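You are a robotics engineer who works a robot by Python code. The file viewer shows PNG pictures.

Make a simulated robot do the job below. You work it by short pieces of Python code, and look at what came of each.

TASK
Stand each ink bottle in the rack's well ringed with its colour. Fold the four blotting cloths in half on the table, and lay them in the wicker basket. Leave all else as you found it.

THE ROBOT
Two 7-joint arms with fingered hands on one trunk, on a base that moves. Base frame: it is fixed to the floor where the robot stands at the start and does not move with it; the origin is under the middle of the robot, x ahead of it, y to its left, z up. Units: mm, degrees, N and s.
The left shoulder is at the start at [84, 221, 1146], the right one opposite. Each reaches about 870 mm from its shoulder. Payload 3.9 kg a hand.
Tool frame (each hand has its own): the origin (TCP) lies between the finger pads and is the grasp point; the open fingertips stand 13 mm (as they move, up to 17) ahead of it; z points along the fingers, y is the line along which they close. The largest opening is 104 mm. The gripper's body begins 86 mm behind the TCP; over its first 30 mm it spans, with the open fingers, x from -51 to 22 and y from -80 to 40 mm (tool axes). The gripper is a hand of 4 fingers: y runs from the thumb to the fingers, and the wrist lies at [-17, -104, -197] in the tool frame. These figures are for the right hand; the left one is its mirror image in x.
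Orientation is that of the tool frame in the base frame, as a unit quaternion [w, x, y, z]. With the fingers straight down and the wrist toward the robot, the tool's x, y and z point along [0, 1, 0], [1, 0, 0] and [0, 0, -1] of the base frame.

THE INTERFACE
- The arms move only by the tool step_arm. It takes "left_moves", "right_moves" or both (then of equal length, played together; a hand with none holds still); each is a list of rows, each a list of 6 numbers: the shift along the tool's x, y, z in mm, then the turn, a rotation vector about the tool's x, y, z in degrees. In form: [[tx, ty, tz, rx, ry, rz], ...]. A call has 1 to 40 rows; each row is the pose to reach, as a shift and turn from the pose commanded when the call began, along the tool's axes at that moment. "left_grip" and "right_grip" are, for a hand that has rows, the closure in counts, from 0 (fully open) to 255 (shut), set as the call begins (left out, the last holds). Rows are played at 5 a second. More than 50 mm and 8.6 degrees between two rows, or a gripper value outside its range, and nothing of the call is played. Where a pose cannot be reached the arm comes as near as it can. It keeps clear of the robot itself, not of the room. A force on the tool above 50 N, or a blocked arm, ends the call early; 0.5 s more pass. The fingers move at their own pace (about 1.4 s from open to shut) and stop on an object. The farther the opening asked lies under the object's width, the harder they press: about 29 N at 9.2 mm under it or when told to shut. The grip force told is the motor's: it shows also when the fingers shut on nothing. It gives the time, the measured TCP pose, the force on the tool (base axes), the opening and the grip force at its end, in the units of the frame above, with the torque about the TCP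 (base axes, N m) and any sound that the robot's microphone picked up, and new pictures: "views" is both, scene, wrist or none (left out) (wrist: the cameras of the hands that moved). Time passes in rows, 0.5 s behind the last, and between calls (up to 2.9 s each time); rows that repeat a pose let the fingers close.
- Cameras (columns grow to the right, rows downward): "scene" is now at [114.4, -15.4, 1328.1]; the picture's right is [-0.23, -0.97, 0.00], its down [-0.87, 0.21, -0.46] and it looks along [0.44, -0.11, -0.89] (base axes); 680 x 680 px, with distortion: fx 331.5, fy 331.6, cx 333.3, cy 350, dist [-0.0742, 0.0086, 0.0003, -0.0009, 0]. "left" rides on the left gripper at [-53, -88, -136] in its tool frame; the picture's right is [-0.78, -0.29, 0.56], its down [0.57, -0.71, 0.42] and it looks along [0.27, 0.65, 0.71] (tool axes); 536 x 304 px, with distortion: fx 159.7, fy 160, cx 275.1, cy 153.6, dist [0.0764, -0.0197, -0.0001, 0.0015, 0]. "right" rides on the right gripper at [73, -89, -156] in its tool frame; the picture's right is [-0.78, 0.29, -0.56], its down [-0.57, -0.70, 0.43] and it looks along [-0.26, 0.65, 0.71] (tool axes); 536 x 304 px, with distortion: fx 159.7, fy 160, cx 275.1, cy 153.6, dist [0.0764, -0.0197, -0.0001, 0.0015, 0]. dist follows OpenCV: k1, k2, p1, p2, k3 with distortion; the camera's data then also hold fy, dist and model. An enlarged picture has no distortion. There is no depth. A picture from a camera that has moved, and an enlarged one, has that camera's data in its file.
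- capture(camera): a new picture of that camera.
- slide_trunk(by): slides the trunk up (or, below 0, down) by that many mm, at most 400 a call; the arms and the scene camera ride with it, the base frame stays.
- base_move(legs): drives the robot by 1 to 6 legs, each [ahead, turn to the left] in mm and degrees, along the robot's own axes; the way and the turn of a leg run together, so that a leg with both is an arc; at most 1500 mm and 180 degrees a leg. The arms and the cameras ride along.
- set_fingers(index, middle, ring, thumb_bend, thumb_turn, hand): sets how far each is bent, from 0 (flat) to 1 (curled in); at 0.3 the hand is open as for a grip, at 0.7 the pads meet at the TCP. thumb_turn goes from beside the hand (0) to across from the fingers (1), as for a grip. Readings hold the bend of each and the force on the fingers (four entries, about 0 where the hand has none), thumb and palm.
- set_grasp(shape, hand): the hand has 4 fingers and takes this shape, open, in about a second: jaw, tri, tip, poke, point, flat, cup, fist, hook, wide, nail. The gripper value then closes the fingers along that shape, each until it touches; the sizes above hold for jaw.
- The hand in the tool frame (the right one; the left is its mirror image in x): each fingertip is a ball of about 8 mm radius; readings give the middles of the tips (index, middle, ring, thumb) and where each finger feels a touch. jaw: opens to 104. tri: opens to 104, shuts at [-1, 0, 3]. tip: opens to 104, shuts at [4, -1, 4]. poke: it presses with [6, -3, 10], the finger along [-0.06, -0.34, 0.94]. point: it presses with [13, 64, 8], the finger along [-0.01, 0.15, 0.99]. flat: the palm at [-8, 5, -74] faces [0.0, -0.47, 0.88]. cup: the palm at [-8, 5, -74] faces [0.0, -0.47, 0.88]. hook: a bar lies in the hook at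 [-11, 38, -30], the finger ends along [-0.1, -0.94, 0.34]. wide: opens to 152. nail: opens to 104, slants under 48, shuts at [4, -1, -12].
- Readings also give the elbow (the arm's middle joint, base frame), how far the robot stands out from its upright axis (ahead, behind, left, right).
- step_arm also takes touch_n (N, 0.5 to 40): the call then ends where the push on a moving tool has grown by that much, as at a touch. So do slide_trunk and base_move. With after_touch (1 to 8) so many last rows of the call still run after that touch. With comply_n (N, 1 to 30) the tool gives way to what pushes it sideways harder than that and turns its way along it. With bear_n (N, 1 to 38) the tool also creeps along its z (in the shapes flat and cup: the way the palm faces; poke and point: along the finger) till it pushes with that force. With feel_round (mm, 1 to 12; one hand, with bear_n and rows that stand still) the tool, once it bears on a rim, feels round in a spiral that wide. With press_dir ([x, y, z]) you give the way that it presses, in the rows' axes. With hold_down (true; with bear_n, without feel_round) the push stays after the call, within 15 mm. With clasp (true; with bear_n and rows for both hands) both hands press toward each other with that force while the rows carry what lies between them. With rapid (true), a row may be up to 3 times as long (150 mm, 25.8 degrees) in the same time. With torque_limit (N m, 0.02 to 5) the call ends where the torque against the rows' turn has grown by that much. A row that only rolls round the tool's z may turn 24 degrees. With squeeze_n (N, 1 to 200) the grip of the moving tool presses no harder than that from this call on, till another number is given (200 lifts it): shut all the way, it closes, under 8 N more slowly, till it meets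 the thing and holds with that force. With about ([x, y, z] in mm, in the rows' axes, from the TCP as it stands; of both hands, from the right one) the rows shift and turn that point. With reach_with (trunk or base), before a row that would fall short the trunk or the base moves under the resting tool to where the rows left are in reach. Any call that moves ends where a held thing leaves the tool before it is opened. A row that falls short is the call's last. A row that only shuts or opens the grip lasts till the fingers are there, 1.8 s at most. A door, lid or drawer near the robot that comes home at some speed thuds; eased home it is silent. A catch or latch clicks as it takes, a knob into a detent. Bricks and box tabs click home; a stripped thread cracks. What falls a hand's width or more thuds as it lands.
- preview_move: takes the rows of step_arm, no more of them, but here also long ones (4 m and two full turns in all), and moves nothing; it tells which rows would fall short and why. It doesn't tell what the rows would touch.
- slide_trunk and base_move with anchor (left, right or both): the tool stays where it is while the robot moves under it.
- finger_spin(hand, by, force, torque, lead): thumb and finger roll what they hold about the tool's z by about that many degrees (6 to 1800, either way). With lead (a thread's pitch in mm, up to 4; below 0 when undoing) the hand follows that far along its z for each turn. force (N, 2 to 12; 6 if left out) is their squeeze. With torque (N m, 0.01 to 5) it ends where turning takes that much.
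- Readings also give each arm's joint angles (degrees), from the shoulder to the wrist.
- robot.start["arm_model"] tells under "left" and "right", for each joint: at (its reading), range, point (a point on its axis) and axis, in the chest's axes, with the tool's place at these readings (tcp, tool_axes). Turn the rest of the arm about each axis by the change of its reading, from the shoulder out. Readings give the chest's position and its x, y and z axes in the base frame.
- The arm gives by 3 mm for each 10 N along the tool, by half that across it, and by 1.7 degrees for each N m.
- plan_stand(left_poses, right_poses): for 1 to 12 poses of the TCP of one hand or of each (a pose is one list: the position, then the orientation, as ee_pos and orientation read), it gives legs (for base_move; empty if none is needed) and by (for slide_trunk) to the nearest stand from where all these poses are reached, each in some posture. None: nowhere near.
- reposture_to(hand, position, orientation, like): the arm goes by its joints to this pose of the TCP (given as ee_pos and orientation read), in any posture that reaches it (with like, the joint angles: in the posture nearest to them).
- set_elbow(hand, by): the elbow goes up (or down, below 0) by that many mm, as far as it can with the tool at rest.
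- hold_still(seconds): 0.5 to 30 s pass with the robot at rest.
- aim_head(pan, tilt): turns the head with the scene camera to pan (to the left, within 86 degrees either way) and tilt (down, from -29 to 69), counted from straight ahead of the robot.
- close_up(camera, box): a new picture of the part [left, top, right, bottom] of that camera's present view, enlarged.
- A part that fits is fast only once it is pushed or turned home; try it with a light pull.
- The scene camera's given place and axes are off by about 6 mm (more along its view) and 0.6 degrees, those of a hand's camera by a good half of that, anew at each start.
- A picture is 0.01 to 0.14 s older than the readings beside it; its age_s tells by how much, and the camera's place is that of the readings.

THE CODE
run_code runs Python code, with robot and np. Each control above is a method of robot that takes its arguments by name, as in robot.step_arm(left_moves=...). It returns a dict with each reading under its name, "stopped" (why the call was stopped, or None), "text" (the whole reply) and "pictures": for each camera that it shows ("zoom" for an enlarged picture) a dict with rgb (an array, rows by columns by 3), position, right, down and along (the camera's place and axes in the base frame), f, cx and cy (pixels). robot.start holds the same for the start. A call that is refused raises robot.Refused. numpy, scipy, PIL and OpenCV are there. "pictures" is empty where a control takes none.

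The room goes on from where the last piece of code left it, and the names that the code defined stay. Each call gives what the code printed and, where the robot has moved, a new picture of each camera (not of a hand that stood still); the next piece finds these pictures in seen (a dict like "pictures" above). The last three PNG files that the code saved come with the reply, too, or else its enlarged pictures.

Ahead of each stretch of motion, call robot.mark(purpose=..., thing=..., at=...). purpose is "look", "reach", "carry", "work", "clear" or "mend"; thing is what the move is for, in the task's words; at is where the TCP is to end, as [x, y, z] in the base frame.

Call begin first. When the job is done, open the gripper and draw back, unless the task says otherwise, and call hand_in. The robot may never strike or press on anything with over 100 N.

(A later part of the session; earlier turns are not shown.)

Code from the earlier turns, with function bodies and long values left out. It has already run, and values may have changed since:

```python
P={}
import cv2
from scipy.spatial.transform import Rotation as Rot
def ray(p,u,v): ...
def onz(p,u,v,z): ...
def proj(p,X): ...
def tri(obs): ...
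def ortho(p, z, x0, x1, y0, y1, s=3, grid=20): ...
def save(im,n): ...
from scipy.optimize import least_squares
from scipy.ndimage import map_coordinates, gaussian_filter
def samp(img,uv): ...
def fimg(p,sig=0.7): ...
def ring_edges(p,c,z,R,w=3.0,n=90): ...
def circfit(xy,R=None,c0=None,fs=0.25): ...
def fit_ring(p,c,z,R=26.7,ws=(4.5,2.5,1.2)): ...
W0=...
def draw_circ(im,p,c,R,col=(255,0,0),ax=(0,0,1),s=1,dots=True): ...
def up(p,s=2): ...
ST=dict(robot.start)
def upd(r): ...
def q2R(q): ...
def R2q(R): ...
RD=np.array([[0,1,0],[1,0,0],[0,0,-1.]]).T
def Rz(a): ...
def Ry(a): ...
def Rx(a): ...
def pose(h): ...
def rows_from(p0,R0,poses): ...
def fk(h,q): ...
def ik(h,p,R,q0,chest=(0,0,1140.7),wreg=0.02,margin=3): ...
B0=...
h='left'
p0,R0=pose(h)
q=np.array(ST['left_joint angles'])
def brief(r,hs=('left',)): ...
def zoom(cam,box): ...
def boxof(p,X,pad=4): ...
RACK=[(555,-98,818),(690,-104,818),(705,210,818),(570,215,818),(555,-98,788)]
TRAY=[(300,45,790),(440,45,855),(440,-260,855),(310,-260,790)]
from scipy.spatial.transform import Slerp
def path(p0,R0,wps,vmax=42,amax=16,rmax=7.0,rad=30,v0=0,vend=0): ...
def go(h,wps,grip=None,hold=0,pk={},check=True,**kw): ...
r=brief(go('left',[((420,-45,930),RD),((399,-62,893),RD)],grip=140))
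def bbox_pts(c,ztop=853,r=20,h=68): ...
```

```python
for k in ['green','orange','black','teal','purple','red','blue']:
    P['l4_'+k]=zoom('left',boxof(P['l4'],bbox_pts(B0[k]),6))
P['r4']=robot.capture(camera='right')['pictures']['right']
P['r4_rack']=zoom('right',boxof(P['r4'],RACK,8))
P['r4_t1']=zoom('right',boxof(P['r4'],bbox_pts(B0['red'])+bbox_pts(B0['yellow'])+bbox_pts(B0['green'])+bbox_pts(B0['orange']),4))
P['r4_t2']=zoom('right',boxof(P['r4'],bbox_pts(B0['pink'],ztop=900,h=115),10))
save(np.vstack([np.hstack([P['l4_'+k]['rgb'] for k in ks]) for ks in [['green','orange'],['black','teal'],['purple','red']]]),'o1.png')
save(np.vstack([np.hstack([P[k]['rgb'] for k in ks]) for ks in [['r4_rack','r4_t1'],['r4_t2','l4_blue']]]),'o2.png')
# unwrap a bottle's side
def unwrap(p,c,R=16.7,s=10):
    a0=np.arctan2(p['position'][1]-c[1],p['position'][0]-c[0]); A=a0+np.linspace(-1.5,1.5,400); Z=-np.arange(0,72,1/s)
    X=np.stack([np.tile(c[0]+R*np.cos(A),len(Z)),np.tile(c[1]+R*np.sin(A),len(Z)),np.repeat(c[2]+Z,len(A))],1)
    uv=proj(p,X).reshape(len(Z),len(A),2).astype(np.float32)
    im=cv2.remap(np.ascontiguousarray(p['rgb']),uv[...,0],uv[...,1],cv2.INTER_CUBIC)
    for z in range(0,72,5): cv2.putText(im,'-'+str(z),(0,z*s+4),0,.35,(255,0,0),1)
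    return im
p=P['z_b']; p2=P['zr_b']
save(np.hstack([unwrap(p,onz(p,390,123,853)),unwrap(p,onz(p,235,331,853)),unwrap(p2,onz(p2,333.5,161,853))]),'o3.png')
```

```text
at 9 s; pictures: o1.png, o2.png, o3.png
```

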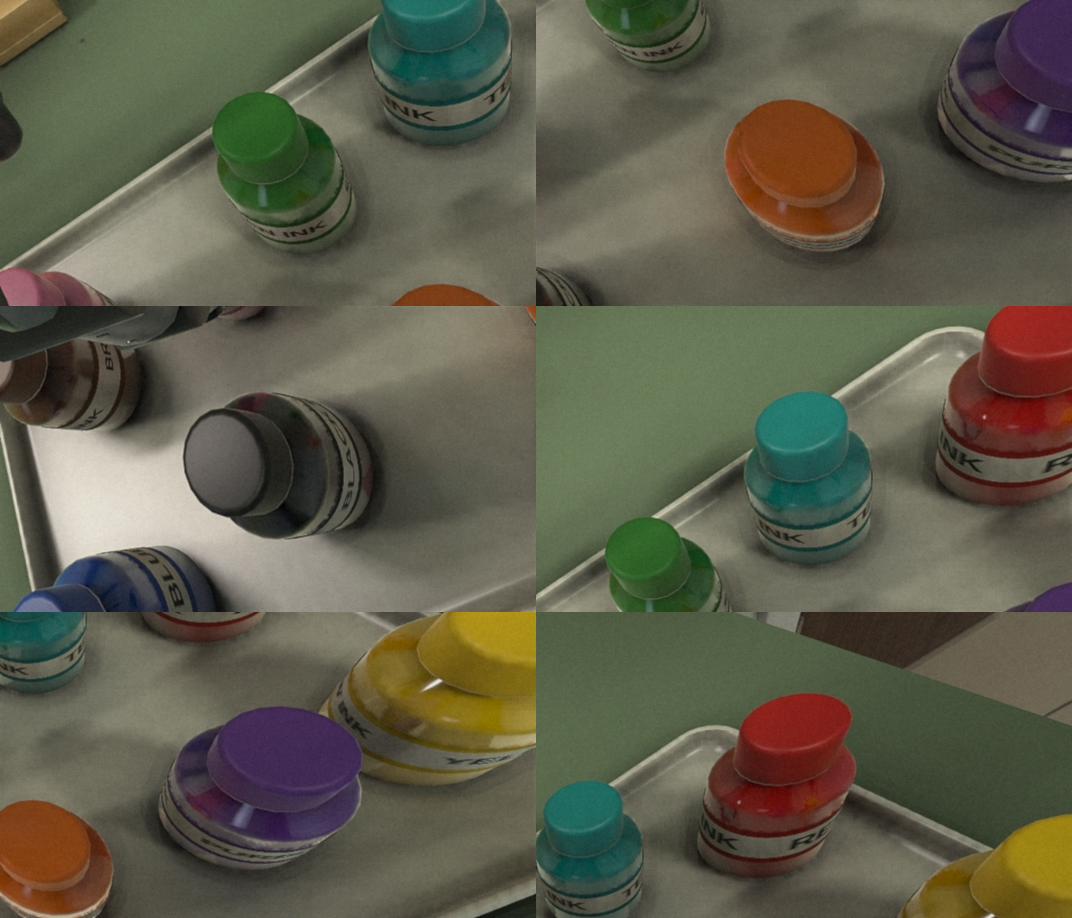

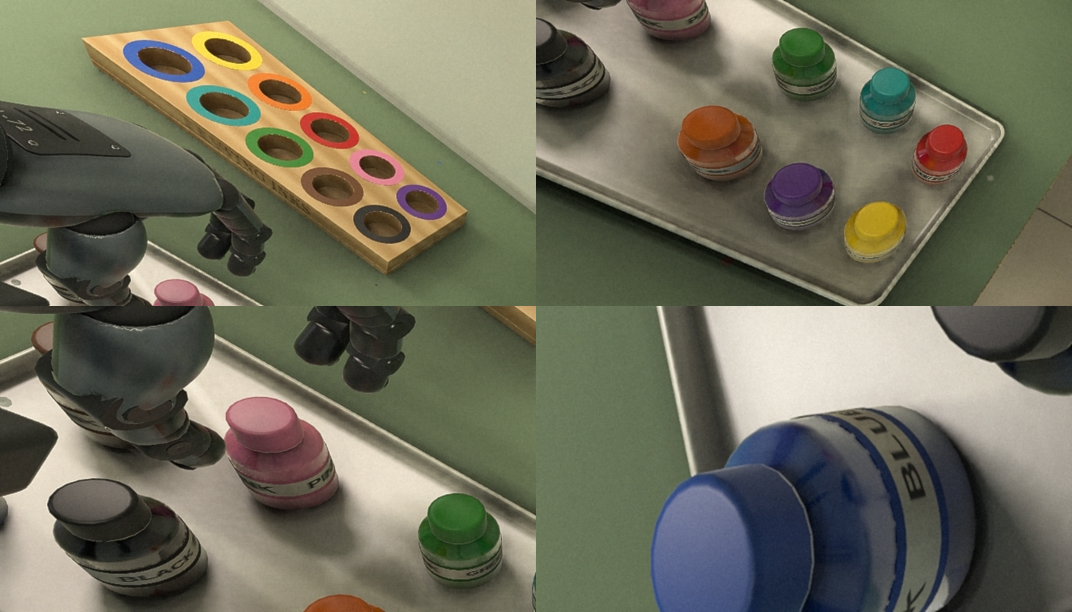

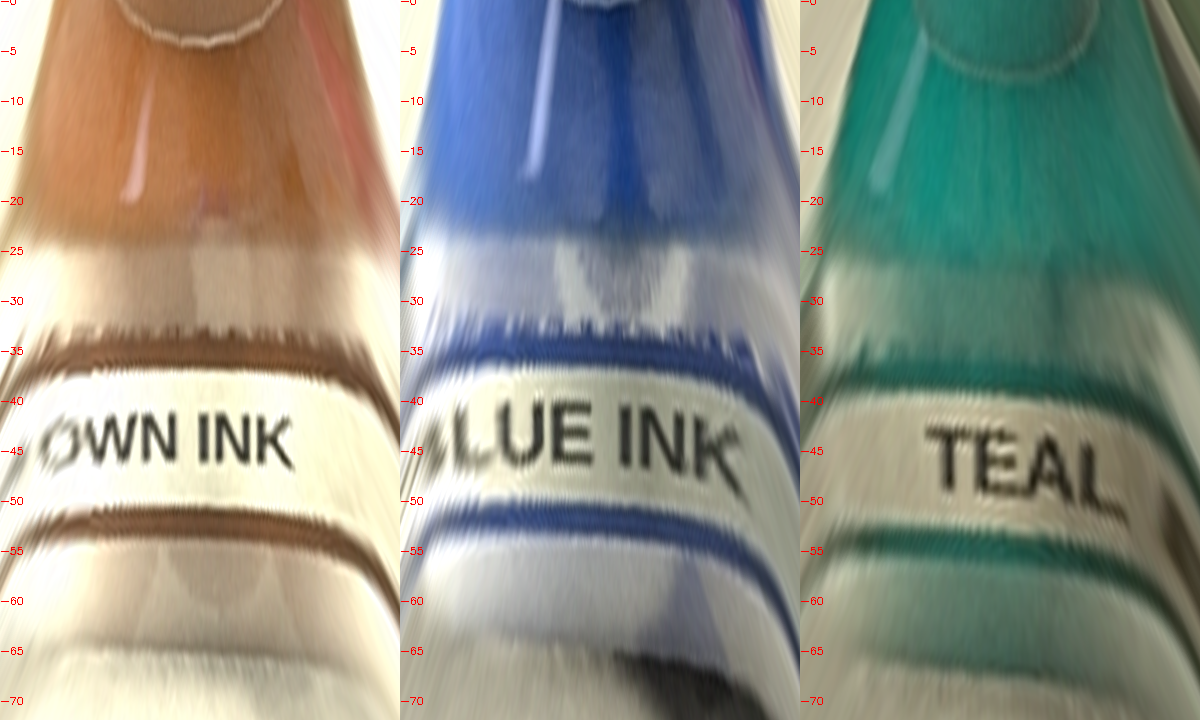

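```python
BD=dict(zc=-1.0,Rc=11.2,zb=-15.5,zs=-24.5,Rb=16.0,z1=-37.5,z2=-51.5,z3=-64.,R3=15.8)
def basis(ax):
    ax=np.array(ax,float); ax=ax/np.linalg.norm(ax); e1=np.array([1.,0,0])-ax[0]*ax; e1/=np.linalg.norm(e1); return e1,np.cross(ax,e1),ax
def bottle_samples(cam,c,ax=(0,0,1),bd=BD,feats='all'):
    """returns list of (feat, angle, zfrac/None)"""
    e1,e2,ax=basis(ax); d=np.array(cam)-c; a0=np.arctan2(d@e2,d@e1); dh=np.hypot(d@e1,d@e2)
    S=[]
    def tang(R): return np.arccos(min(1,R/dh))
    tc=tang(bd['Rc']); tb=tang(bd['Rb'])
    for a in np.linspace(tc,2*np.pi-tc,30): S.append(('top',a0+a,0))
    for a in np.linspace(-tc*.85,tc*.85,16): S.append(('capb',a0+a,0))
    for s in (-1,1):
        for t in np.linspace(.15,.85,4): S.append(('caps',a0+s*tc,t))
        for t in np.linspace(.05,.95,10): S.append(('side',a0+s*tb,t))
        for a in np.linspace(tb+.05,tb+.6,5): S.append(('sh',a0+s*a,0))
    for a in np.linspace(-tb*.85,tb*.85,24): S.append(('w1',a0+a,0)); S.append(('w2',a0+a,0))
    for a in np.linspace(-tb*.85,tb*.85,20): S.append(('bot',a0+a,0))
    if feats!='all': S=[s for s in S if s[0] in feats]
    return np.array([s[0] for s in S]),np.array([s[1] for s in S]),np.array([s[2] for s in S])
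def bottle_pts(S,c,ax=(0,0,1),bd=BD,tangent=False):
    F,A,T=S; e1,e2,ax=basis(ax); R=np.zeros(len(A)); Z=np.zeros(len(A))
    for f,r,z in [('top',bd['Rc'],bd['zc']),('capb',bd['Rc'],bd['zb']),('caps',bd['Rc'],None),('side',bd['Rb'],None),('sh',bd['Rb'],bd['zs']),('w1',bd['Rb'],bd['z1']),('w2',bd['Rb'],bd['z2']),('bot',bd['R3'],bd['z3'])]:
        m=F==f; R[m]=r
        Z[m]=z if z is not None else (-1.5-13*T[m] if f=='caps' else -26-35*T[m])
    D=np.outer(np.cos(A),e1)+np.outer(np.sin(A),e2); X=c+D*R[:,None]+np.outer(Z,ax)
    if not tangent: return X
    Tn=np.outer(-np.sin(A),e1)+np.outer(np.cos(A),e2); Tn[(F=='caps')|(F=='side')]=ax
    return X,Tn,ax
def edge_profiles(p,X,Tn,F,ax,w):
    img=fimg(p); H,W=img.shape[:2]
    uv=proj(p,X); t=proj(p,X+0.1*Tn)-uv; t/=np.linalg.norm(t,axis=1)[:,None]; n=np.stack([-t[:,1],t[:,0]],1)
    upv=proj(p,X+0.1*ax)-uv; sg=np.sign((n*upv).sum(1)); sg[sg==0]=1; n*=sg[:,None]
    # px per mm along n
    dv=X-p['position']; dv/=np.linalg.norm(dv,axis=1)[:,None]; nn=np.cross(dv,Tn); nn/=np.linalg.norm(nn,axis=1)[:,None]
    sc=np.abs(((proj(p,X+0.1*nn)-uv)*n).sum(1))/0.1
    ts=np.arange(-w-.5,w+.5001,0.1)
    Q=uv[:,None,:]+n[:,None,:]*(sc[:,None]*ts[None,:])[...,None]
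    s=samp(img,Q.reshape(-1,2)).reshape(len(X),len(ts),3); s=gaussian_filter(s,(0,1.5,0),mode='nearest')
    g=np.gradient(s,axis=1); G=np.linalg.norm(g,axis=2)
    ch=s-s.mean(2,keepdims=True); wh=s.min(2)-0.5*np.linalg.norm(ch,axis=2); gw=np.gradient(wh,axis=1)
    G[F=='w1']=np.maximum(0,-gw[F=='w1']); G[F=='w2']=np.maximum(0,gw[F=='w2'])
    m=F=='capb'; mn=s[m].min(2); G[m]=np.maximum(0,mn-np.maximum(np.roll(mn,5,1),np.roll(mn,-5,1)))/5
    G=G[:,5:-5]; ts=ts[5:-5]
    ins=(uv[:,0]>2)&(uv[:,0]<W-3)&(uv[:,1]>2)&(uv[:,1]<H-3); G[~ins]=0
    return uv,n,sc,ts,G
def match(p,X,Tn,F,ax,w,thr=0.35):
    uv,n,sc,ts,G=edge_profiles(p,X,Tn,F,ax,w)
    i=np.argmax(G*np.exp(-0.5*(ts/(w*1.0))**2),1); g=G[np.arange(len(i)),i]
    ok=(g>thr)&(i>0)&(i<len(ts)-1)
    return uv+n*(sc*ts[i])[:,None],n,sc,ok
def coarse(p,c,ax=(0,0,1),rng=8,feats=('top','caps','w1','w2','capb','sh'),bd=BD):
    S=bottle_samples(p['position'],c,ax,bd,feats); X,Tn,axx=bottle_pts(S,c,ax,bd,True)
    uv,n,sc,ts,G=edge_profiles(p,X,Tn,S[0],axx,rng*1.5); G=np.sqrt(np.minimum(G,4)); G=gaussian_filter(G,(0,3))
    d=c-p['position']; d/=np.linalg.norm(d); a=np.cross(d,[0,0,1.]); a/=np.linalg.norm(a); b=np.cross(d,a)
    ja=((proj(p,X+a)-uv)*n).sum(1)/sc; jb=((proj(p,X+b)-uv)*n).sum(1)/sc
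    best=(-1,0,0); ii=np.arange(len(X))
    for u in np.arange(-rng,rng+.01,.25):
        for v in np.arange(-rng,rng+.01,.25):
            k=np.clip(np.round((u*ja+v*jb-ts[0])/.1).astype(int),0,len(ts)-1); s=G[ii,k].mean()
            if s>best[0]: best=(s,u,v)
    return c+best[1]*a+best[2]*b,best[0]
def bottle_obs(p,c,ax=(0,0,1),w=1.0,feats='all',bd=BD):
    S=bottle_samples(p['position'],c,ax,bd,feats); X,Tn,axx=bottle_pts(S,c,ax,bd,True)
    e,n,sc,ok=match(p,X,Tn,S[0],axx,w)
    return tuple(s[ok] for s in S),e[ok],n[ok],sc[ok]
def bottle_res(p,o,c,ax=(0,0,1),bd=BD):
    S,e,n,sc=o; return ((proj(p,bottle_pts(S,c,ax,bd))-e)*n).sum(1)/sc
def show_bottle(p,c,ax=(0,0,1),s=1,im=None,o=None,bd=BD):
    if im is None: im=up(p,s) if s!=1 else p['rgb'].copy()
    S=bottle_samples(p['position'],c,ax,bd); uv=(proj(p,bottle_pts(S,c,ax,bd))+.5)*s-.5
    for u,v in uv: cv2.circle(im,(int(round(u)),int(round(v))),1,(255,0,255),-1)
    if o is not None:
        for u,v in (o[1]+.5)*s-.5: cv2.circle(im,(int(round(u)),int(round(v))),0,(255,255,0),-1)
    return im
# single-view fits give each bottle's start value in each view
VB={'z_tray':('scene','s0',list(B0)),'z_b':('scene','s1',['brown','blue','black']),'z_tray1':('scene','s1',['pink','green','orange']),
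    's3_tray':('scene','s3',list(B0)),'s2_tray':('scene','s2',list(B0)),
    'zr_b':('right','r0',['green','teal']),'zr_b2':('right','r0',['orange','purple','red','yellow']),'zr_tray':('right','r0',['pink','black','brown']),
    'r4_t1':('right','r3',['green','teal','red','orange','purple','yellow']),'r4_t2':('right','r3',['pink','black']),
    'l4_green':('left','l4',['green']),'l4_teal':('left','l4',['teal']),'l4_red':('left','l4',['red']),'l4_black':('left','l4',['black']),'l4_orange':('left','l4',['orange']),'l4_purple':('left','l4',['purple']),'l4_blue':('left','l4',['blue'])}
C1={}
for v,(cam,g,ks) in VB.items():
    p=P[v]; out=[]
    for k in ks:
        c,sc=coarse(p,np.array([*B0[k],853.]),rng=9)
        for w in (1.5,1.0):
            o=bottle_obs(p,c,w=w); c0=c.copy()
            c=least_squares(lambda q:np.r_[bottle_res(p,o,q),0.1*(q-c0)],c,loss='cauchy',f_scale=.3).x
        C1[v,k]=c; res=bottle_res(p,o,c); out.append(f"{k} {(c-np.array([*B0[k],853.])).round(1)} {np.mean(np.abs(res)<.35):.2f}")
    print(v,'; '.join(out))
ims=[]
for v in ['l4_green','l4_red','l4_black','zr_b']:
    im=None
    for k in VB[v][2]: im=show_bottle(P[v],C1[v,k],im=im,s=1.5)
    ims.append(im)
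save(np.vstack([np.hstack(ims[:2]),np.hstack(ims[2:])]),'o1.png')
im=None
for k in B0: im=show_bottle(P['s3_tray'],C1['s3_tray',k],im=im,s=2)
save(im[350:1050],'o2.png')
```

```text
z_tray brown [-5.2  0.6 10.9] 0.68; blue [-3.9  0.3 13.4] 0.71; black [-5.   1.6 12.5] 0.67; pink [-6.8  1.2 13.8] 0.78; green [-6.5  3.  11.3] 0.66; teal [-4.9  3.3  9.1] 0.67; red [-4.6  4.   8.8] 0.72; orange [-5.4  3.  12.4] 0.72; purple [-4.4  3.7 10.9] 0.73; yellow [-6.1  6.8 14.6] 0.67
z_b brown [-9.7 -0.4 15.9] 0.68; blue [-8.1 -0.3 18.5] 0.68; black [-8.6  0.9 16.3] 0.66
z_tray1 pink [-9.4  0.2 15.8] 0.73; green [-9.3  1.5 14.1] 0.70; orange [-8.   1.6 14.6] 0.72
s3_tray brown [-9.1  0.2 19.2] 0.67; blue [-7.3 -0.  22.7] 0.69; black [-7.8  1.7 19.4] 0.72; pink [-9.9  1.3 21.1] 0.74; green [-9.6  3.4 17.7] 0.73; teal [-8.7  4.2 16.1] 0.62; red [-8.1  5.2 15.3] 0.71; orange [-8.5  3.7 19.6] 0.74; purple [-7.4  4.7 17.9] 0.74; yellow [-8.3  7.3 19.7] 0.76
s2_tray brown [-6.9  0.8 13.6] 0.68; blue [-5.2  0.6 15.9] 0.67; black [-6.4  2.  15. ] 0.67; pink [-7.3  1.4 14.2] 0.70; green [-8.1  3.6 13.6] 0.70; teal [-6.1  3.7 10.7] 0.66; red [-5.7  4.4 10.3] 0.75; orange [-6.5  3.6 14.4] 0.74; purple [-6.1  4.8 14.2] 0.72; yellow [-7.1  7.4 16.3] 0.66
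zr_b green [ 2.4 -2.5 10.6] 0.74; teal [ 3.4 -1.3 10.2] 0.80
zr_b2 orange [ 3.7 -3.3  9.7] 0.74; purple [ 4.4 -2.4  9.9] 0.71; red [ 3.6 -0.6 10.8] 0.70; yellow [ 4.8 -0.4  8.8] 0.77
zr_tray pink [ 3.6 -3.1  9.4] 0.81; black [ 4.2 -1.4  6.9] 0.78; brown [ 2.4 -3.3  9.9] 0.79
r4_t1 green [ 4.4 -1.9 11.4] 0.67; teal [6.9 0.6 6.3] 0.60; red [7.1 0.4 7.4] 0.67; orange [ 5.4 -3.1 11.4] 0.71; purple [ 5.9 -2.6 12.6] 0.81; yellow [6.7 0.1 8.6] 0.71
r4_t2 pink [2.7 4.6 3.3] 0.68; black [ 4.6 -4.8 12.8] 0.68
l4_green green [-4.6  0.2  2. ] 0.73
l4_teal teal [-4.   1.3  1.2] 0.65
l4_red red [-3.8  2.6  1.1] 0.67
l4_black black [-2.3 -2.2  3.6] 0.63
l4_orange orange [-1.6 -0.4  0.2] 0.54
l4_purple purple [-2.6  2.3  3.4] 0.74
l4_blue blue [-0.3 -3.2  3.3] 0.64
at 9 s; pictures: o1.png, o2.png
```

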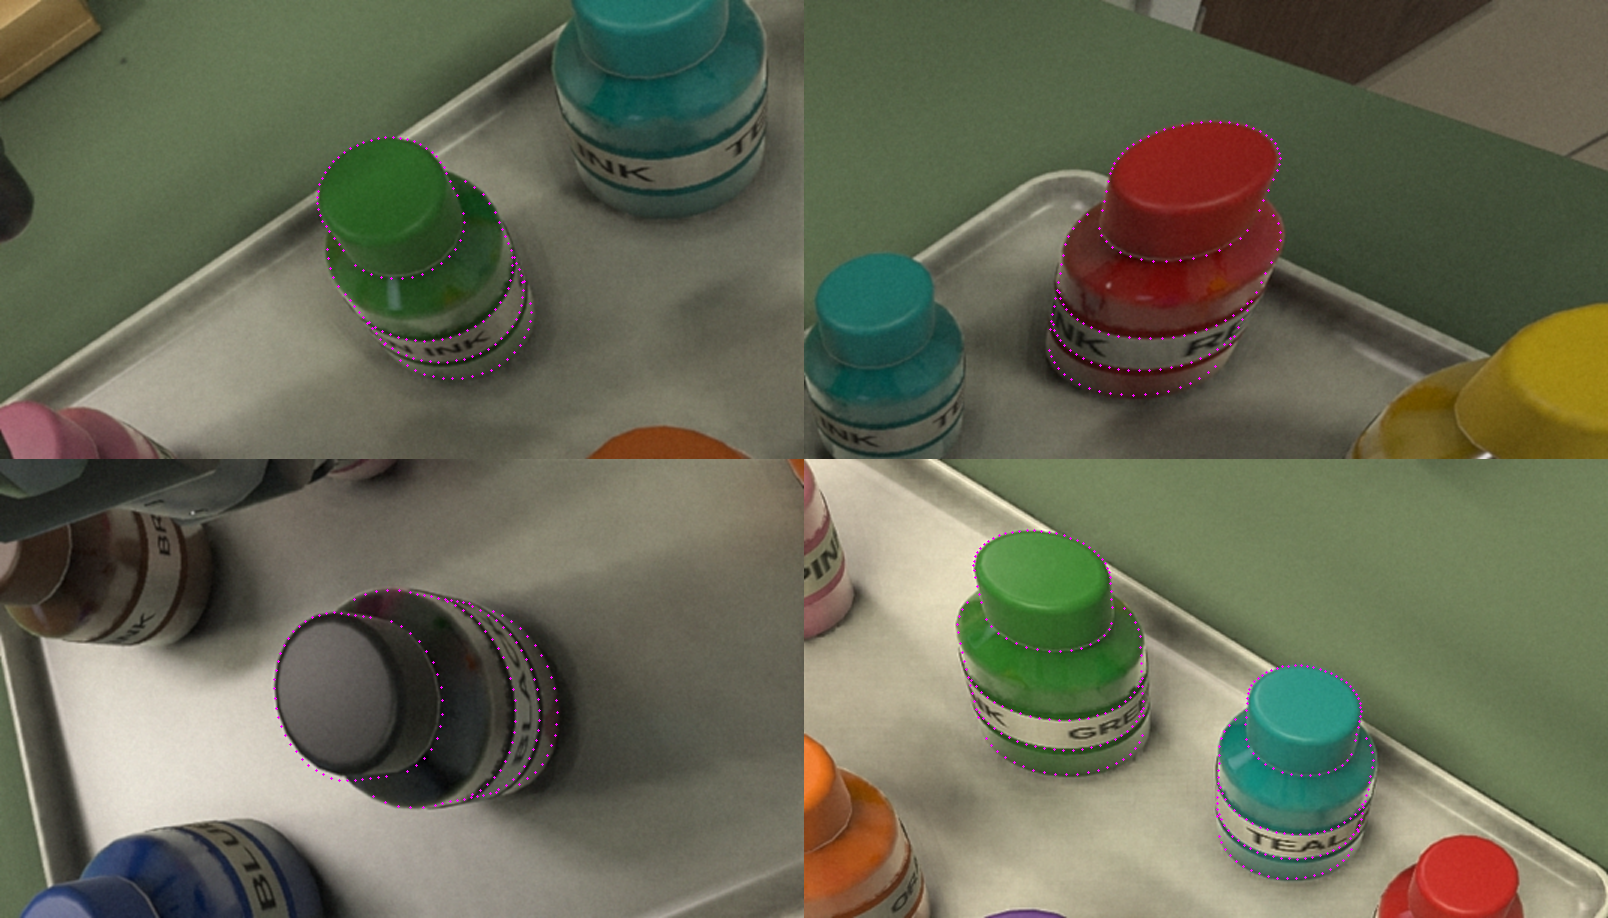

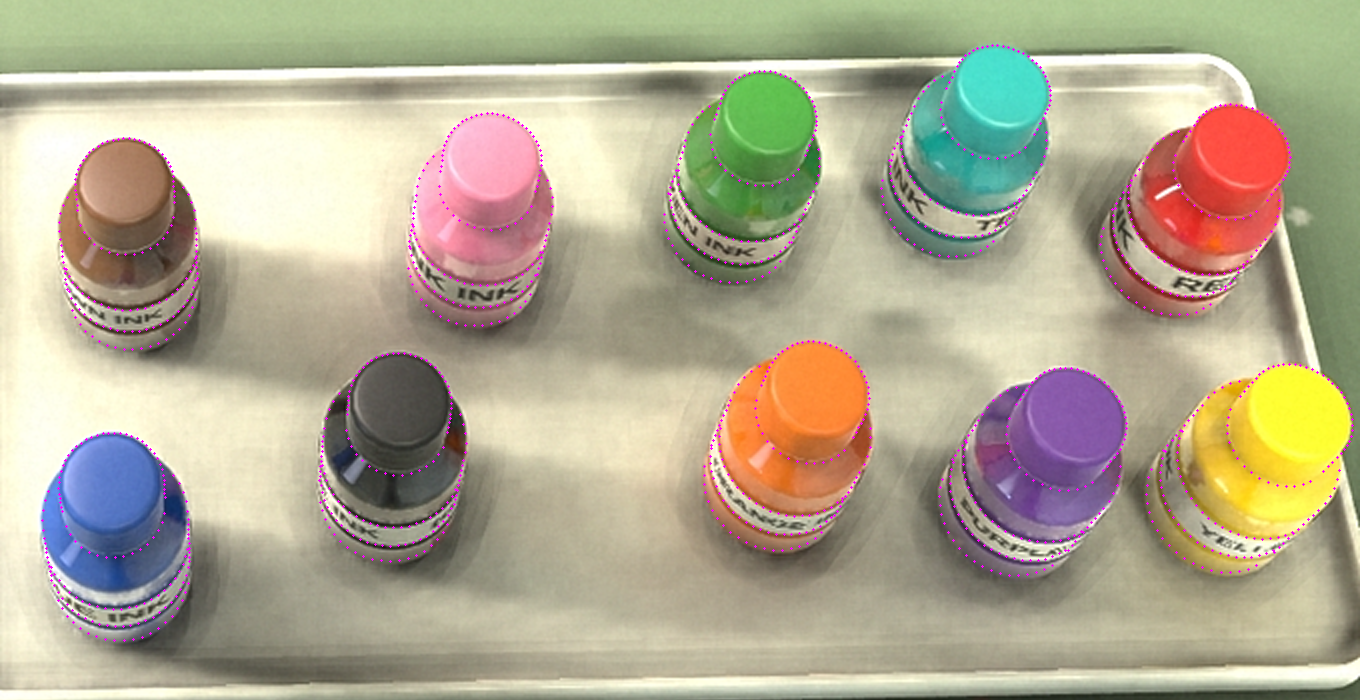

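```python
GRID={'black':(0,0),'brown':(0,1),'green':(0,2),'teal':(0,3),'blue':(0,4),'purple':(1,0),'pink':(1,1),'red':(1,2),'orange':(1,3),'yellow':(1,4)}
def well(k,rk):
    i,j=GRID[k]; return np.array(rk[:3])+Rz(rk[3])@np.array([i*rk[4],j*rk[4],0])
def corr(p,m,g=np.zeros(6)):
    Rc=np.stack([p['right'],p['down'],p['along']],1); U,_,Vt=np.linalg.svd(Rc); Rc=U@Vt
    R2=Rot.from_rotvec(np.radians(g[3:])).as_matrix()@Rc@Rot.from_rotvec(np.radians(m[3:])).as_matrix()
    q=dict(p); q['position']=np.array(p['position'])+Rc@m[:3]+g[:3]; q['right'],q['down'],q['along']=R2.T
    return q
def ring_pts(A,c,R): return c+R*np.stack([np.cos(A),np.sin(A),0*A],1)
def ring_obs(p,c,R,w=1.5,n=48,thr=0.6):
    A=np.linspace(0,2*np.pi,n,endpoint=False); X=ring_pts(A,c,R); Tn=np.stack([-np.sin(A),np.cos(A),0*A],1)
    e,nn,sc,ok=match(p,X,Tn,np.array(['ring']*n),np.array([0,0,1.]),w,thr); return A[ok],e[ok],nn[ok],sc[ok]
def ring_res(p,o,c,R): return ((proj(p,ring_pts(o[0],c,R))-o[1])*o[2]).sum(1)/o[3]
def ring_coarse(p,c,R,rng=8):
    n=72; A=np.linspace(0,2*np.pi,n,endpoint=False); X=ring_pts(A,c,R); Tn=np.stack([-np.sin(A),np.cos(A),0*A],1)
    uv,nn,sc,ts,G=edge_profiles(p,X,Tn,np.array(['ring']*n),np.array([0,0,1.]),rng*1.5); G=gaussian_filter(np.sqrt(np.minimum(G,4)),(0,3))
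    ja=((proj(p,X+[1,0,0])-uv)*nn).sum(1)/sc; jb=((proj(p,X+[0,1,0])-uv)*nn).sum(1)/sc; best=(-1,0,0); ii=np.arange(n)
    for u in np.arange(-rng,rng+.01,.3):
        for v in np.arange(-rng,rng+.01,.3):
            k=np.clip(np.round((u*ja+v*jb-ts[0])/.1).astype(int),0,len(ts)-1); s=G[ii,k].mean()
            if s>best[0]: best=(s,u,v)
    return c+[best[1],best[2],0]
ALLW=list(GRID)
VR={'z_rack':('scene','s0',ALLW),'z_rack1':('scene','s1',['black','brown','green','teal','purple','pink']),'s2_rack':('scene','s2',['black','brown','green','purple','pink','red']),
    's4_rack':('scene','s3',ALLW),'zl_rack':('left','l0',['black','brown','green','purple','pink','red','orange']),'l3_rack':('left','l3',['black','brown','green','purple','pink','red','orange']),
    'l4_rack':('left','l4',['black','purple']),'zr_rack':('right','r0',['black','brown','green','purple','pink','red']),'r4_rack':('right','r3',ALLW)}
OR=[]
for v,(cam,g,ks) in VR.items():
    p=P[v]; fimg(p); out=[]
    for k in ks:
        c=np.array([*W0[k],818.]); 
        if cam=='right': c=c+[3,-7,0]
        c=ring_coarse(p,c,26.5,rng=9); q=np.r_[c[:2],26.5]
        for w in (2,1.2,0.8):
            o=ring_obs(p,np.r_[q[:2],818],q[2],w)
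            q=least_squares(lambda q:ring_res(p,o,np.r_[q[:2],818],q[2]),q,loss='cauchy',f_scale=.2).x
        res=ring_res(p,o,np.r_[q[:2],818],q[2]); ok=np.abs(res)<.5
        out.append(f"{k} {(q-np.r_[W0[k],0]).round(1)} {ok.sum()}")
        if ok.sum()>20: OR.append((v,cam,g,k,tuple(x[ok] for x in o)))
    print(v,'; '.join(out))
OB=[]
for v,(cam,g,ks) in VB.items():
    for k in ks:
        if (v,k)==('r4_t2','pink'): continue
        OB.append((v,cam,g,k,bottle_obs(P[v],C1[v,k],w=1.2)))
```

```text
z_rack black [-0.9  0.1 26.7] 48; brown [-0.9 -0.2 26.7] 48; green [-0.3 -0.4 26.7] 48; teal [-0.2 -0.1 26.5] 48; blue [-0.1 -0.  26.6] 48; purple [-0.3 -0.1 26.6] 48; pink [-0.4  0.2 26.9] 48; red [-0.1 -0.2 26.7] 48; orange [-0.1 -0.1 26.8] 43; yellow [-0.1  0.1 26.9] 42
z_rack1 black [-0.4 -2.6 27. ] 48; brown [-0.6 -2.3 27. ] 48; green [-0.3 -2.  26.9] 48; teal [-0.4 -1.4 26.7] 48; purple [ 1.  -2.9 27. ] 48; pink [ 0.7 -2.1 27.2] 48
s2_rack black [-0.8  0.1 26.8] 48; brown [-0.8 -0.1 26.8] 48; green [-0.3 -0.2 26.7] 48; purple [-0.1 -0.2 26.8] 48; pink [-0.1  0.2 26.9] 48; red [ 0.  -0.  26.8] 48
s4_rack black [-0.4 -0.5 26.9] 48; brown [-0.2 -0.4 26.9] 48; green [ 0.3 -0.3 26.8] 48; teal [ 0.4  0.2 26.7] 48; blue [ 0.5  0.6 26.7] 48; purple [ 0.7 -0.7 26.9] 48; pink [ 0.7 -0.1 27. ] 48; red [ 0.9 -0.2 26.8] 48; orange [ 1.   0.3 26.9] 48; yellow [ 1.1  0.7 27. ] 48
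zl_rack black [ 1.3  3.7 26.1] 48; brown [ 1.5  2.  26.2] 48; green [ 2.2  0.4 26.1] 48; purple [ 0.9  3.7 26. ] 48; pink [ 0.9  2.4 26.4] 48; red [ 1.2  0.7 26. ] 48; orange [ 1.4 -0.4 26.3] 46
l3_rack black [ 1.   3.6 26.1] 48; brown [ 1.2  2.  26.2] 48; green [ 1.8  0.4 26.1] 48; purple [ 0.5  3.6 26. ] 48; pink [ 0.5  2.4 26.3] 48; red [ 0.9  0.7 26. ] 48; orange [ 1.  -0.4 26.2] 47
l4_rack black [-10.2  -4.5  25.5] 40; purple [-12.1  -5.   25.4] 48
zr_rack black [11.6  0.9 27.3] 48; brown [11.   1.4 27.4] 48; green [11.   2.  27.4] 48; purple [14.5  1.6 27.4] 48; pink [13.8  3.2 27.3] 48; red [13.4  3.6 27.4] 48
r4_rack black [13.5  1.2 27.2] 48; brown [13.1  1.9 27.3] 48; green [13.   2.6 27.2] 48; teal [12.6  3.7 27.3] 48; blue [12.2  4.9 27.3] 48; purple [ 7.5  1.7 26. ] 27; pink [ 7.1 -3.3 27.5] 26; red [ 6.4 -2.2 27.5] 27; orange [ 6.5 -1.3 27.4] 32; yellow [ 6.1 -0.1 27.5] 27
at 9 s; pictures: none, as the robot has not moved
```

```python
import time
BK=list(B0); DK=['Rc','zb','zs','Rb','z1','z2','z3']
def solve_ba(OR,OB,x0=None,groups=None):
    G=sorted({o[2] for o in OR+OB})
    def unpack(x):
        d={}; d['m']={'scene':x[0:6],'left':x[6:12],'right':x[12:18]}; d['rk']=x[18:24]; d['zt']=x[24]
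        d['b']={k:np.r_[x[25+2*i:27+2*i],x[24]] for i,k in enumerate(BK)}
        bd=dict(BD); bd.update({k:x[45+i] for i,k in enumerate(DK)}); bd['R3']=bd['Rb']-.3; d['bd']=bd
        d['g']={g:x[52+6*i:58+6*i] for i,g in enumerate(G)}; return d
    x=np.r_[np.zeros(18),590.5,-61,818,-3.4,59.5,26.5,853,np.array([B0[k] for k in BK]).ravel(),[BD[k] for k in DK],np.zeros(6*len(G))]
    if x0 is not None: x[:52]=x0[:52]
    sg={'s':np.r_[[.3]*3,[.05]*3],'l':np.r_[[1.]*3,[.12]*3],'r':np.r_[[2.5]*3,[.3]*3]}
    def f(x,rob=True):
        d=unpack(x); R=[]; cp={}
        for v,cam,g,k,o in OR+OB:
            if v not in cp: cp[v]=corr(P[v],d['m'][cam],d['g'][g])
        for v,cam,g,k,o in OR: R.append(ring_res(cp[v],o,well(k,d['rk']),d['rk'][5]))
        for v,cam,g,k,o in OB: R.append(bottle_res(cp[v],o,d['b'][k],bd=d['bd']))
        if rob is None: return R
        r=np.concatenate(R)
        if rob: r=np.sign(r)*0.25*np.sqrt(np.log1p((r/0.25)**2))
        pr=[d['m']['scene']/np.r_[3.5,3.5,6,.4,.4,.4],d['m']['left']/np.r_[2,2,3,.25,.25,.25],d['m']['right']/np.r_[2,2,3,.25,.25,.25]]
        for g in G:
            ref=d['g']['r0'] if g=='r3' else 0
            pr.append((d['g'][g]-ref)/(sg['s'] if g=='r3' else sg[g[0]]))
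        return np.r_[r/0.6,np.concatenate(pr)]
    if x0 is None: x=least_squares(lambda x:f(x,False),x,max_nfev=6).x
    r=least_squares(f,x,max_nfev=15)
    d=unpack(r.x); d['x']=r.x; d['res']=f(r.x,None); d['sd']=np.sqrt(np.diag(np.linalg.inv(r.jac.T@r.jac))); return d
t=time.time(); BA=solve_ba(OR,OB); print(time.time()-t)
def rep(d):
    for k in ['m','rk','zt','b','bd','g']: print(k,d[k])
    r=np.concatenate(d['res']); print('mad',np.median(np.abs(r)),np.mean(np.abs(r)<.35)); print('sd',d['sd'][:27])
OB=[(v,cam,g,k,bottle_obs(corr(P[v],BA['m'][cam],BA['g'][g]),BA['b'][k],w=0.8,bd=BA['bd'])) for v,cam,g,k,o in OB]
BA=solve_ba(OR,OB,BA['x']); rep(BA)
```

```text
20.054426670074463
m {'scene': array([ 3.83,  2.55,  2.25,  0.24, -0.28,  0.02]), 'left': array([-0.74, -1.93, -0.54, -0.04, -0.01, -0.19]), 'right': array([-1.56,  1.26,  0.63, -0.34, -0.07,  0.06])}
rk [597.66 -62.17 808.92  -3.44  60.93  27.19]
zt 853.0027563886864
b {'brown': array([393.33,  23.41, 853.  ]), 'blue': array([322.21,  24.77, 853.  ]), 'black': array([340.7 , -39.58, 853.  ]), 'pink': array([399.57, -62.98, 853.  ]), 'green': array([ 410.69, -129.33,  853.  ]), 'teal': array([ 417.62, -185.84,  853.  ]), 'red': array([ 401.99, -239.64,  853.  ]), 'orange': array([ 343.36, -133.2 ,  853.  ]), 'purple': array([ 337.02, -189.58,  853.  ]), 'yellow': array([ 337.92, -239.75,  853.  ])}
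bd {'zc': -1.0, 'Rc': np.float64(11.275234917694377), 'zb': np.float64(-15.184899881232585), 'zs': np.float64(-26.296196797546774), 'Rb': np.float64(16.85873120120135), 'z1': np.float64(-37.65590608747761), 'z2': np.float64(-51.32626113333949), 'z3': np.float64(-66.42820519103464), 'R3': np.float64(16.55873120120135)}
g {'l0': array([ 0.23, -0.27,  0.1 , -0.03,  0.12,  0.02]), 'l3': array([ 0.53, -0.31, -0.05, -0.02,  0.09,  0.01]), 'l4': array([-0.4 ,  0.44,  0.3 ,  0.03, -0.22,  0.01]), 'r0': array([-1.78,  0.65, -2.54, -0.01,  0.42, -0.29]), 'r3': array([-1.87,  0.44, -2.38,  0.01,  0.43, -0.33]), 's0': array([-0.2 , -0.04,  0.27,  0.  ,  0.04,  0.03]), 's1': array([-0.03,  0.03, -0.09,  0.09, -0.01, -0.05]), 's2': array([-0.18,  0.01,  0.03, -0.  ,  0.02,  0.01]), 's3': array([ 0.4 ,  0.01, -0.2 , -0.02,  0.02,  0.02])}
mad 0.11859943599740552 0.8568539523432691
sd [0.65 1.14 1.38 0.04 0.08 0.1  1.12 1.29 1.56 0.11 0.1  0.11 1.67 1.61 2.06 0.19 0.19 0.2  1.21 1.32 1.93 0.12 0.12 0.06 1.88 0.83 0.97]
at 9 s; pictures: none, as the robot has not moved
```

```python
def cv(v,cam,g): return corr(P[v],BA['m'][cam],BA['g'].get(g,np.zeros(6)))
OR=[]
for v,(cam,g,ks) in VR.items():
    for k in ks: OR.append((v,cam,g,k,ring_obs(cv(v,cam,g),well(k,BA['rk']),BA['rk'][5],1.2)))
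OB=[(v,cam,g,k,bottle_obs(cv(v,cam,g),BA['b'][k],w=0.8,bd=BA['bd'])) for v,cam,g,k,o in OB]
BA=solve_ba(OR,OB,BA['x']); rep(BA)
ims=[]
for v,cam,g,k in [('zl_w','left','l0','black'),('z_w','scene','s1','black')]:
    p=cv(v,cam,g); s=2; im=up(p,s); c=well(k,BA['rk'])
    draw_circ(im,p,c,BA['rk'][5],(255,0,0),s=s); draw_circ(im,p,c,18,(0,255,0),s=s); draw_circ(im,p,c-[0,0,20],18,(0,255,255),s=s)
    ims.append(im)
save(ims[0][200:560,450:950],'o1.png'); save(ims[1][480:1200,320:860],'o2.png')
pts=lambda L:tri([(cv(v,c,g),u,w) for v,c,g,u,w in L])
print('speck',pts([('z_rack','scene','s0',639,455),('z_rack1','scene','s1',471,541),('zr_rack','right','r0',344,273),('zl_rack','left','l0',459,157),('l4_rack','left','l4',425,134),('s3_rack','scene','s3',654,503)]))
print('yspeck',pts([('z_tray','scene','s0',311,510),('z_tray1','scene','s1',194,573),('zr_tray','right','r0',14,212),('s3_tray','scene','s3',247,577)]))
```

```text
m {'scene': array([ 3.94,  2.42,  2.18,  0.23, -0.28,  0.03]), 'left': array([-0.62, -1.86, -0.38,  0.01, -0.02, -0.19]), 'right': array([-1.43,  1.3 ,  0.8 , -0.35, -0.09,  0.06])}
rk [598.04 -62.34 808.61  -3.46  60.99  27.22]
zt 852.7967846750975
b {'brown': array([393.55,  23.33, 852.8 ]), 'blue': array([322.4 ,  24.71, 852.8 ]), 'black': array([340.89, -39.68, 852.8 ]), 'pink': array([399.79, -63.12, 852.8 ]), 'green': array([ 410.89, -129.52,  852.8 ]), 'teal': array([ 417.82, -186.07,  852.8 ]), 'red': array([ 402.16, -239.87,  852.8 ]), 'orange': array([ 343.52, -133.36,  852.8 ]), 'purple': array([ 337.18, -189.79,  852.8 ]), 'yellow': array([ 338.08, -239.99,  852.8 ])}
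bd {'zc': -1.0, 'Rc': np.float64(11.274885540706165), 'zb': np.float64(-15.232400694284033), 'zs': np.float64(-26.607746579904447), 'Rb': np.float64(16.92790768600832), 'z1': np.float64(-37.5729220168376), 'z2': np.float64(-51.22594311494668), 'z3': np.float64(-66.44163383792757), 'R3': np.float64(16.62790768600832)}
g {'l0': array([ 0.15, -0.26,  0.06, -0.03,  0.09,  0.02]), 'l3': array([ 0.49, -0.24, -0.09, -0.03,  0.07, -0.  ]), 'l4': array([-0.3 ,  0.34,  0.35,  0.03, -0.18,  0.02]), 'r0': array([-1.68,  0.42, -2.53,  0.  ,  0.44, -0.29]), 'r3': array([-1.57,  0.2 , -2.4 ,  0.03,  0.46, -0.32]), 's0': array([-0.21, -0.03,  0.26,  0.  ,  0.04,  0.03]), 's1': array([-0.03,  0.03, -0.09,  0.09, -0.01, -0.05]), 's2': array([-0.17,  0.01,  0.01, -0.  ,  0.02,  0.01]), 's3': array([ 0.4 , -0.  , -0.17, -0.02,  0.02,  0.02])}
mad 0.10512817395439308 0.8921577160762468
sd [0.65 1.14 1.38 0.04 0.08 0.1  1.11 1.29 1.55 0.11 0.1  0.11 1.67 1.61 2.06 0.19 0.19 0.2  1.2  1.32 1.93 0.12 0.12 0.06 1.87 0.83 0.96]
speck (array([543.68, -98.15, 779.38]), [0.6, 0.2, 0.3, 0.2, 0.5, 0.3])
yspeck (array([270.55, -62.68, 779.5 ]), [0.2, 0.3, 0.2, 0.3])
at 9 s; pictures: o1.png, o2.png
```

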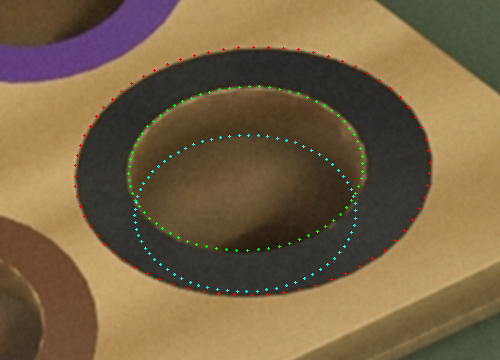

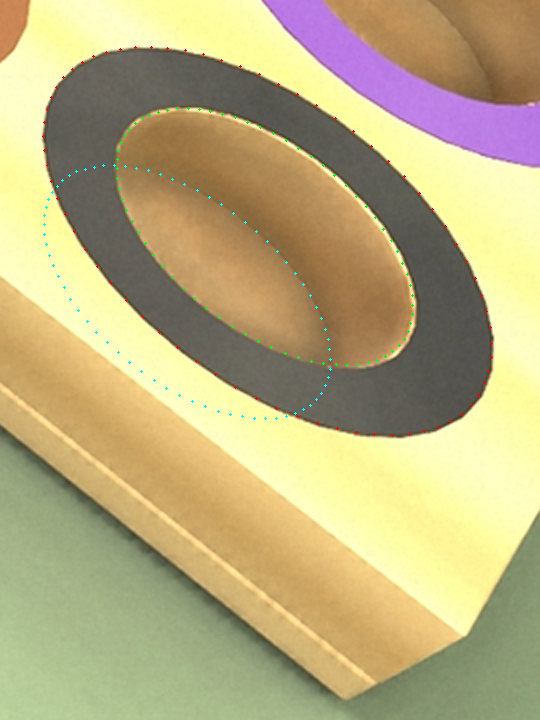

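```python
def draw_ball(im,p,c,R=8,col=(255,0,0),s=1):
    d=np.array(c)-p['position']; draw_circ(im,p,c,R,col,ax=d,s=s)
p0,R0=pose('left'); tips=p0+np.array(ST['left_fingertips'])@R0.T
print(tips)
P['l4_f']=zoom('left',boxof(P['l4'],tips[[0,1,3]],22))
P['r4_f']=zoom('right',boxof(P['r4'],tips[[0,1,3]],12))
ims=[]
for v,cam,g in [('l4_f','left','l4'),('r4_f','right','r3')]:
    p=cv(v,cam,g); im=up(p,2)
    for t in tips[[0,1,3]]: draw_ball(im,p,t,s=2)
    show_bottle(p,BA['b']['pink'],im=im,s=2,bd=BA['bd']); ims.append(im)
save(ims[0],'o1.png'); save(ims[1],'o2.png')
```

```text
[[429.67 -72.47 889.51]
 [429.32 -51.57 888.5 ]
 [391.96 -32.71 947.54]
 [366.9  -61.7  889.55]]
at 9 s; pictures: o1.png, o2.png
```

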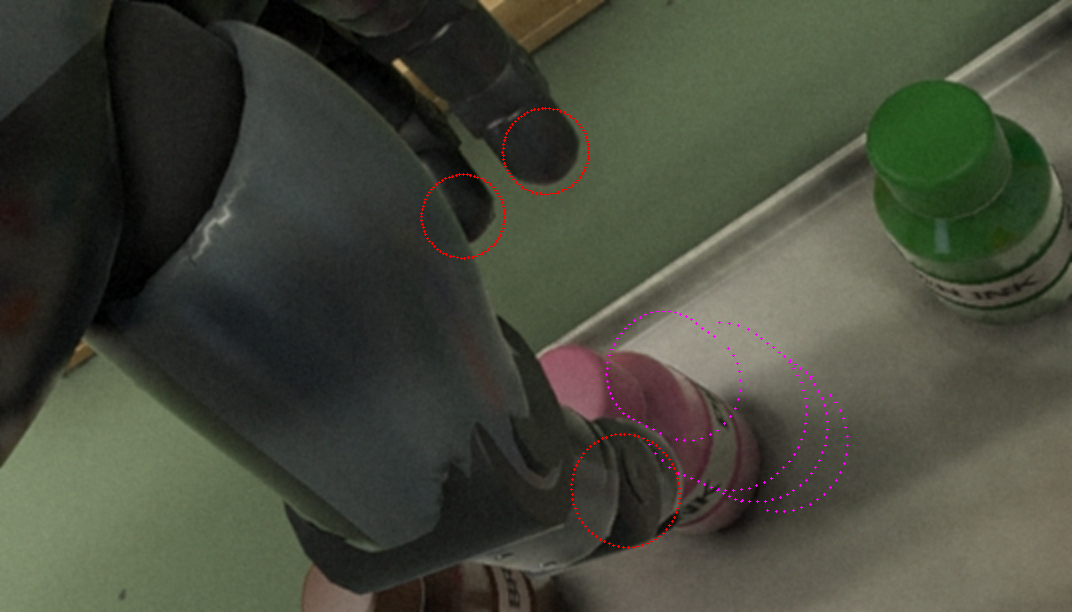

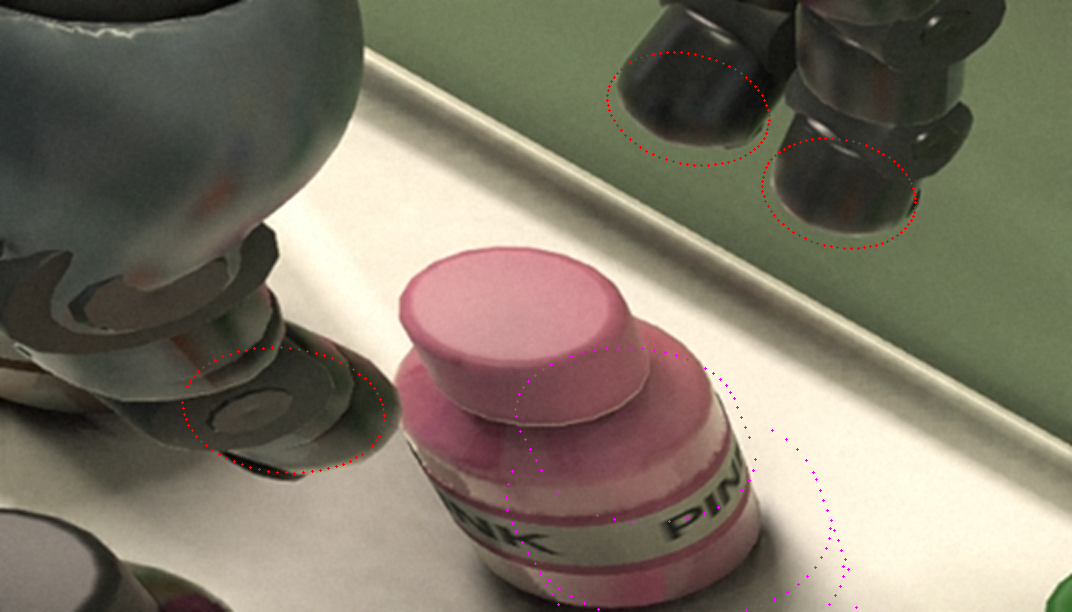

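```python
ims=[]
for v,cam,g in [('r3_tray','right','r3'),('r4_t2','right','r3'),('l4_pink','left','l4'),('r4_t1','right','r3')]:
    p=cv(v,cam,g); im=up(p,1.5)
    for k in B0: show_bottle(p,BA['b'][k],im=im,s=1.5,bd=BA['bd'])
    ims.append(im)
save(np.vstack([np.hstack(ims[:2]),np.hstack(ims[2:])]),'o1.png')
for k in B0: print(k,BA['b'][k])
```

```text
brown [393.55  23.33 852.8 ]
blue [322.4   24.71 852.8 ]
black [340.89 -39.68 852.8 ]
pink [399.79 -63.12 852.8 ]
green [ 410.89 -129.52  852.8 ]
teal [ 417.82 -186.07  852.8 ]
red [ 402.16 -239.87  852.8 ]
orange [ 343.52 -133.36  852.8 ]
purple [ 337.18 -189.79  852.8 ]
yellow [ 338.08 -239.99  852.8 ]
at 9 s; pictures: o1.png
```

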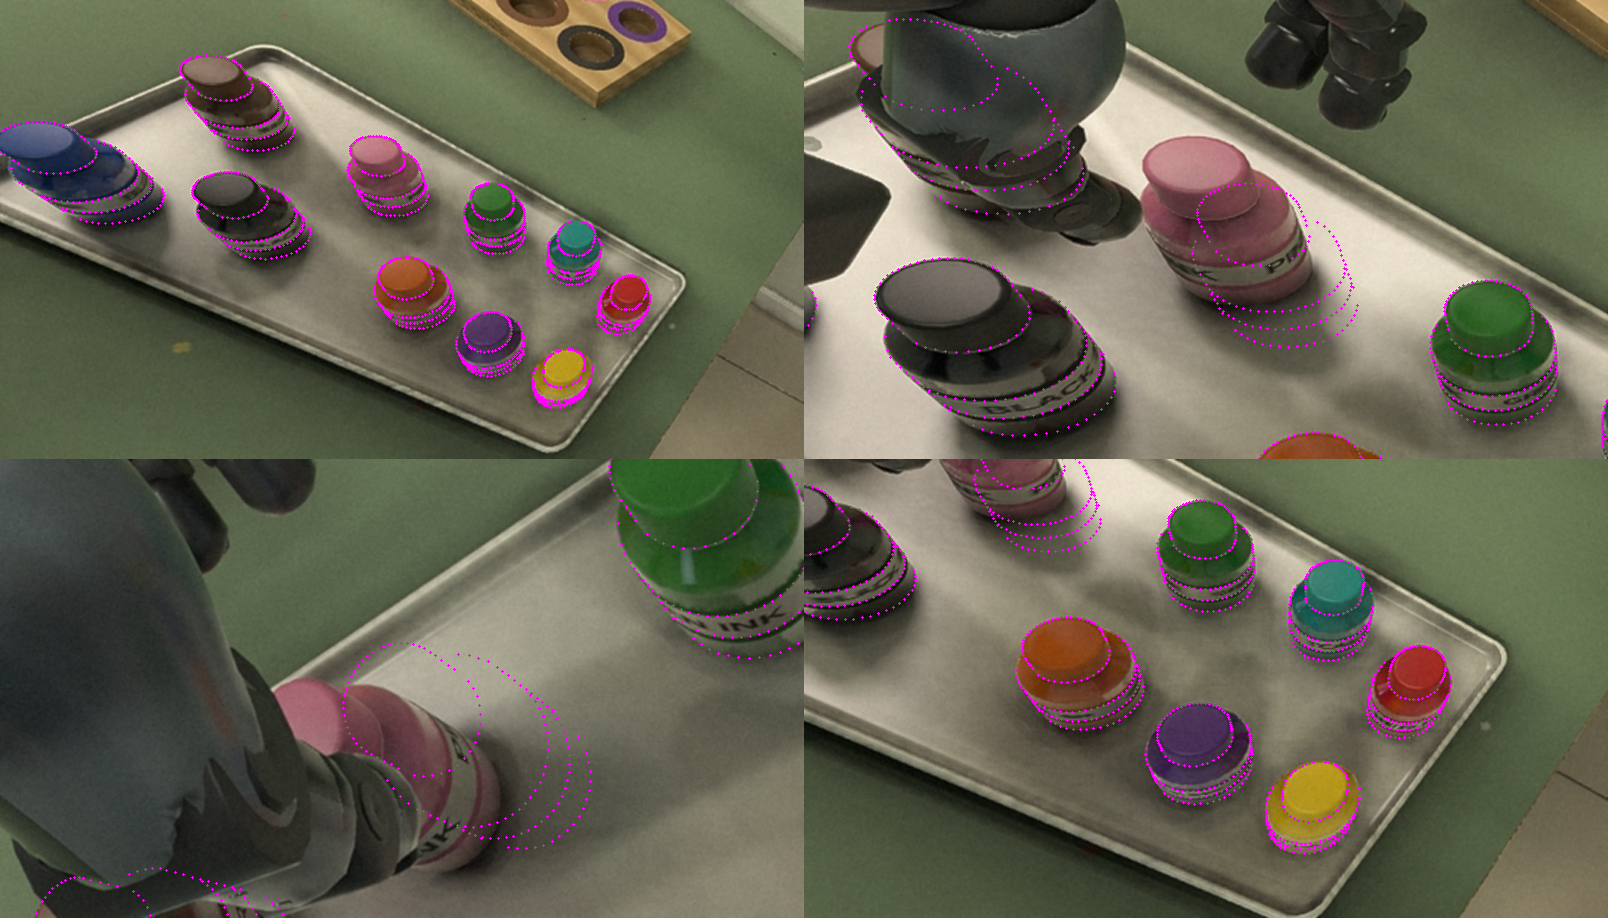

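```python
BD.update({k:float(v) for k,v in BA['bd'].items()})
MC=BA['m']; GR=BA['g']['r3']; GS=BA['g']['s3']
def cam(name,X=None,pad=6):
    """fresh corrected picture (zoomed on points X)"""
    p=robot.capture(camera=name)['pictures'][name]
    g={'left':np.zeros(6),'right':GR,'scene':GS}[name]
    if X is not None: p=zoom(name,boxof(corr(p,MC[name],g),X,pad))
    fimg(p); return corr(p,MC[name],g)
def fit_bottle(ps,c,fixz=True,tilt=False,ax=(0,0,1),ws=(2,1.2,.8),feats='all',prior=None):
    c=np.array(c,float); q=np.r_[c,ax[0]/ax[2],ax[1]/ax[2]]; q0=q.copy()
    wp=np.r_[.02,.02,50 if fixz else .05,[.5 if tilt else 3000]*2] if prior is None else np.array(prior)
    for w in ws:
        os_=[bottle_obs(p,q[:3],(q[3],q[4],1),w=w,feats=feats) for p in ps]
        def f(q):
            r=np.concatenate([bottle_res(p,o,q[:3],(q[3],q[4],1)) for p,o in zip(ps,os_)])
            return np.r_[np.sign(r)*.3*np.sqrt(np.log1p((r/.3)**2)),wp*(q-q0)]
        q=least_squares(f,q,x_scale=[1,1,1,.02,.02]).x
    ax=np.array([q[3],q[4],1]); ax/=np.linalg.norm(ax)
    good=[int((np.abs(bottle_res(p,o,q[:3],ax))<.35).sum()) for p,o in zip(ps,os_)]
    return q[:3],ax,good
def find_bottle(p,c,rng=22):
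    c1,s=coarse(p,np.array(c,float),rng=rng); d=c1-p['position']; return p['position']+d*(c[2]-p['position'][2])/d[2]
def overlay(ps,c,ax=(0,0,1),name='o1.png',extra=None):
    ims=[]
    for p in ps:
        s=1.5 if p['rgb'].shape[0]<400 else 459/680
        im=up(p,s); show_bottle(p,c,ax,im=im,s=s)
        if extra: extra(im,p,s)
        ims.append(cv2.resize(im,(im.shape[1],459)))
    save(np.hstack(ims),name)
ZT=BA['zt']; B={k:v.copy() for k,v in BA['b'].items()}
pr=cam('right',bbox_pts(B['pink'],r=40)); c=find_bottle(pr,B['pink']); print(c)
pl=cam('left',bbox_pts(c)); pr=cam('right',bbox_pts(c))
for ps in ([pr],[pl],[pl,pr]): print(fit_bottle(ps,c))
c,ax,g=fit_bottle([pl,pr],c); overlay([pl,pr],c); B['pink']=c
```

```text
[410.87 -40.47 852.8 ]
(array([411.02, -40.25, 852.8 ]), array([ 0., -0.,  1.]), [54])
(array([411.91, -39.72, 852.8 ]), array([-0.,  0.,  1.]), [58])
(array([411.49, -39.83, 852.8 ]), array([-0., -0.,  1.]), [58, 55])
at 9 s; pictures: o1.png
```

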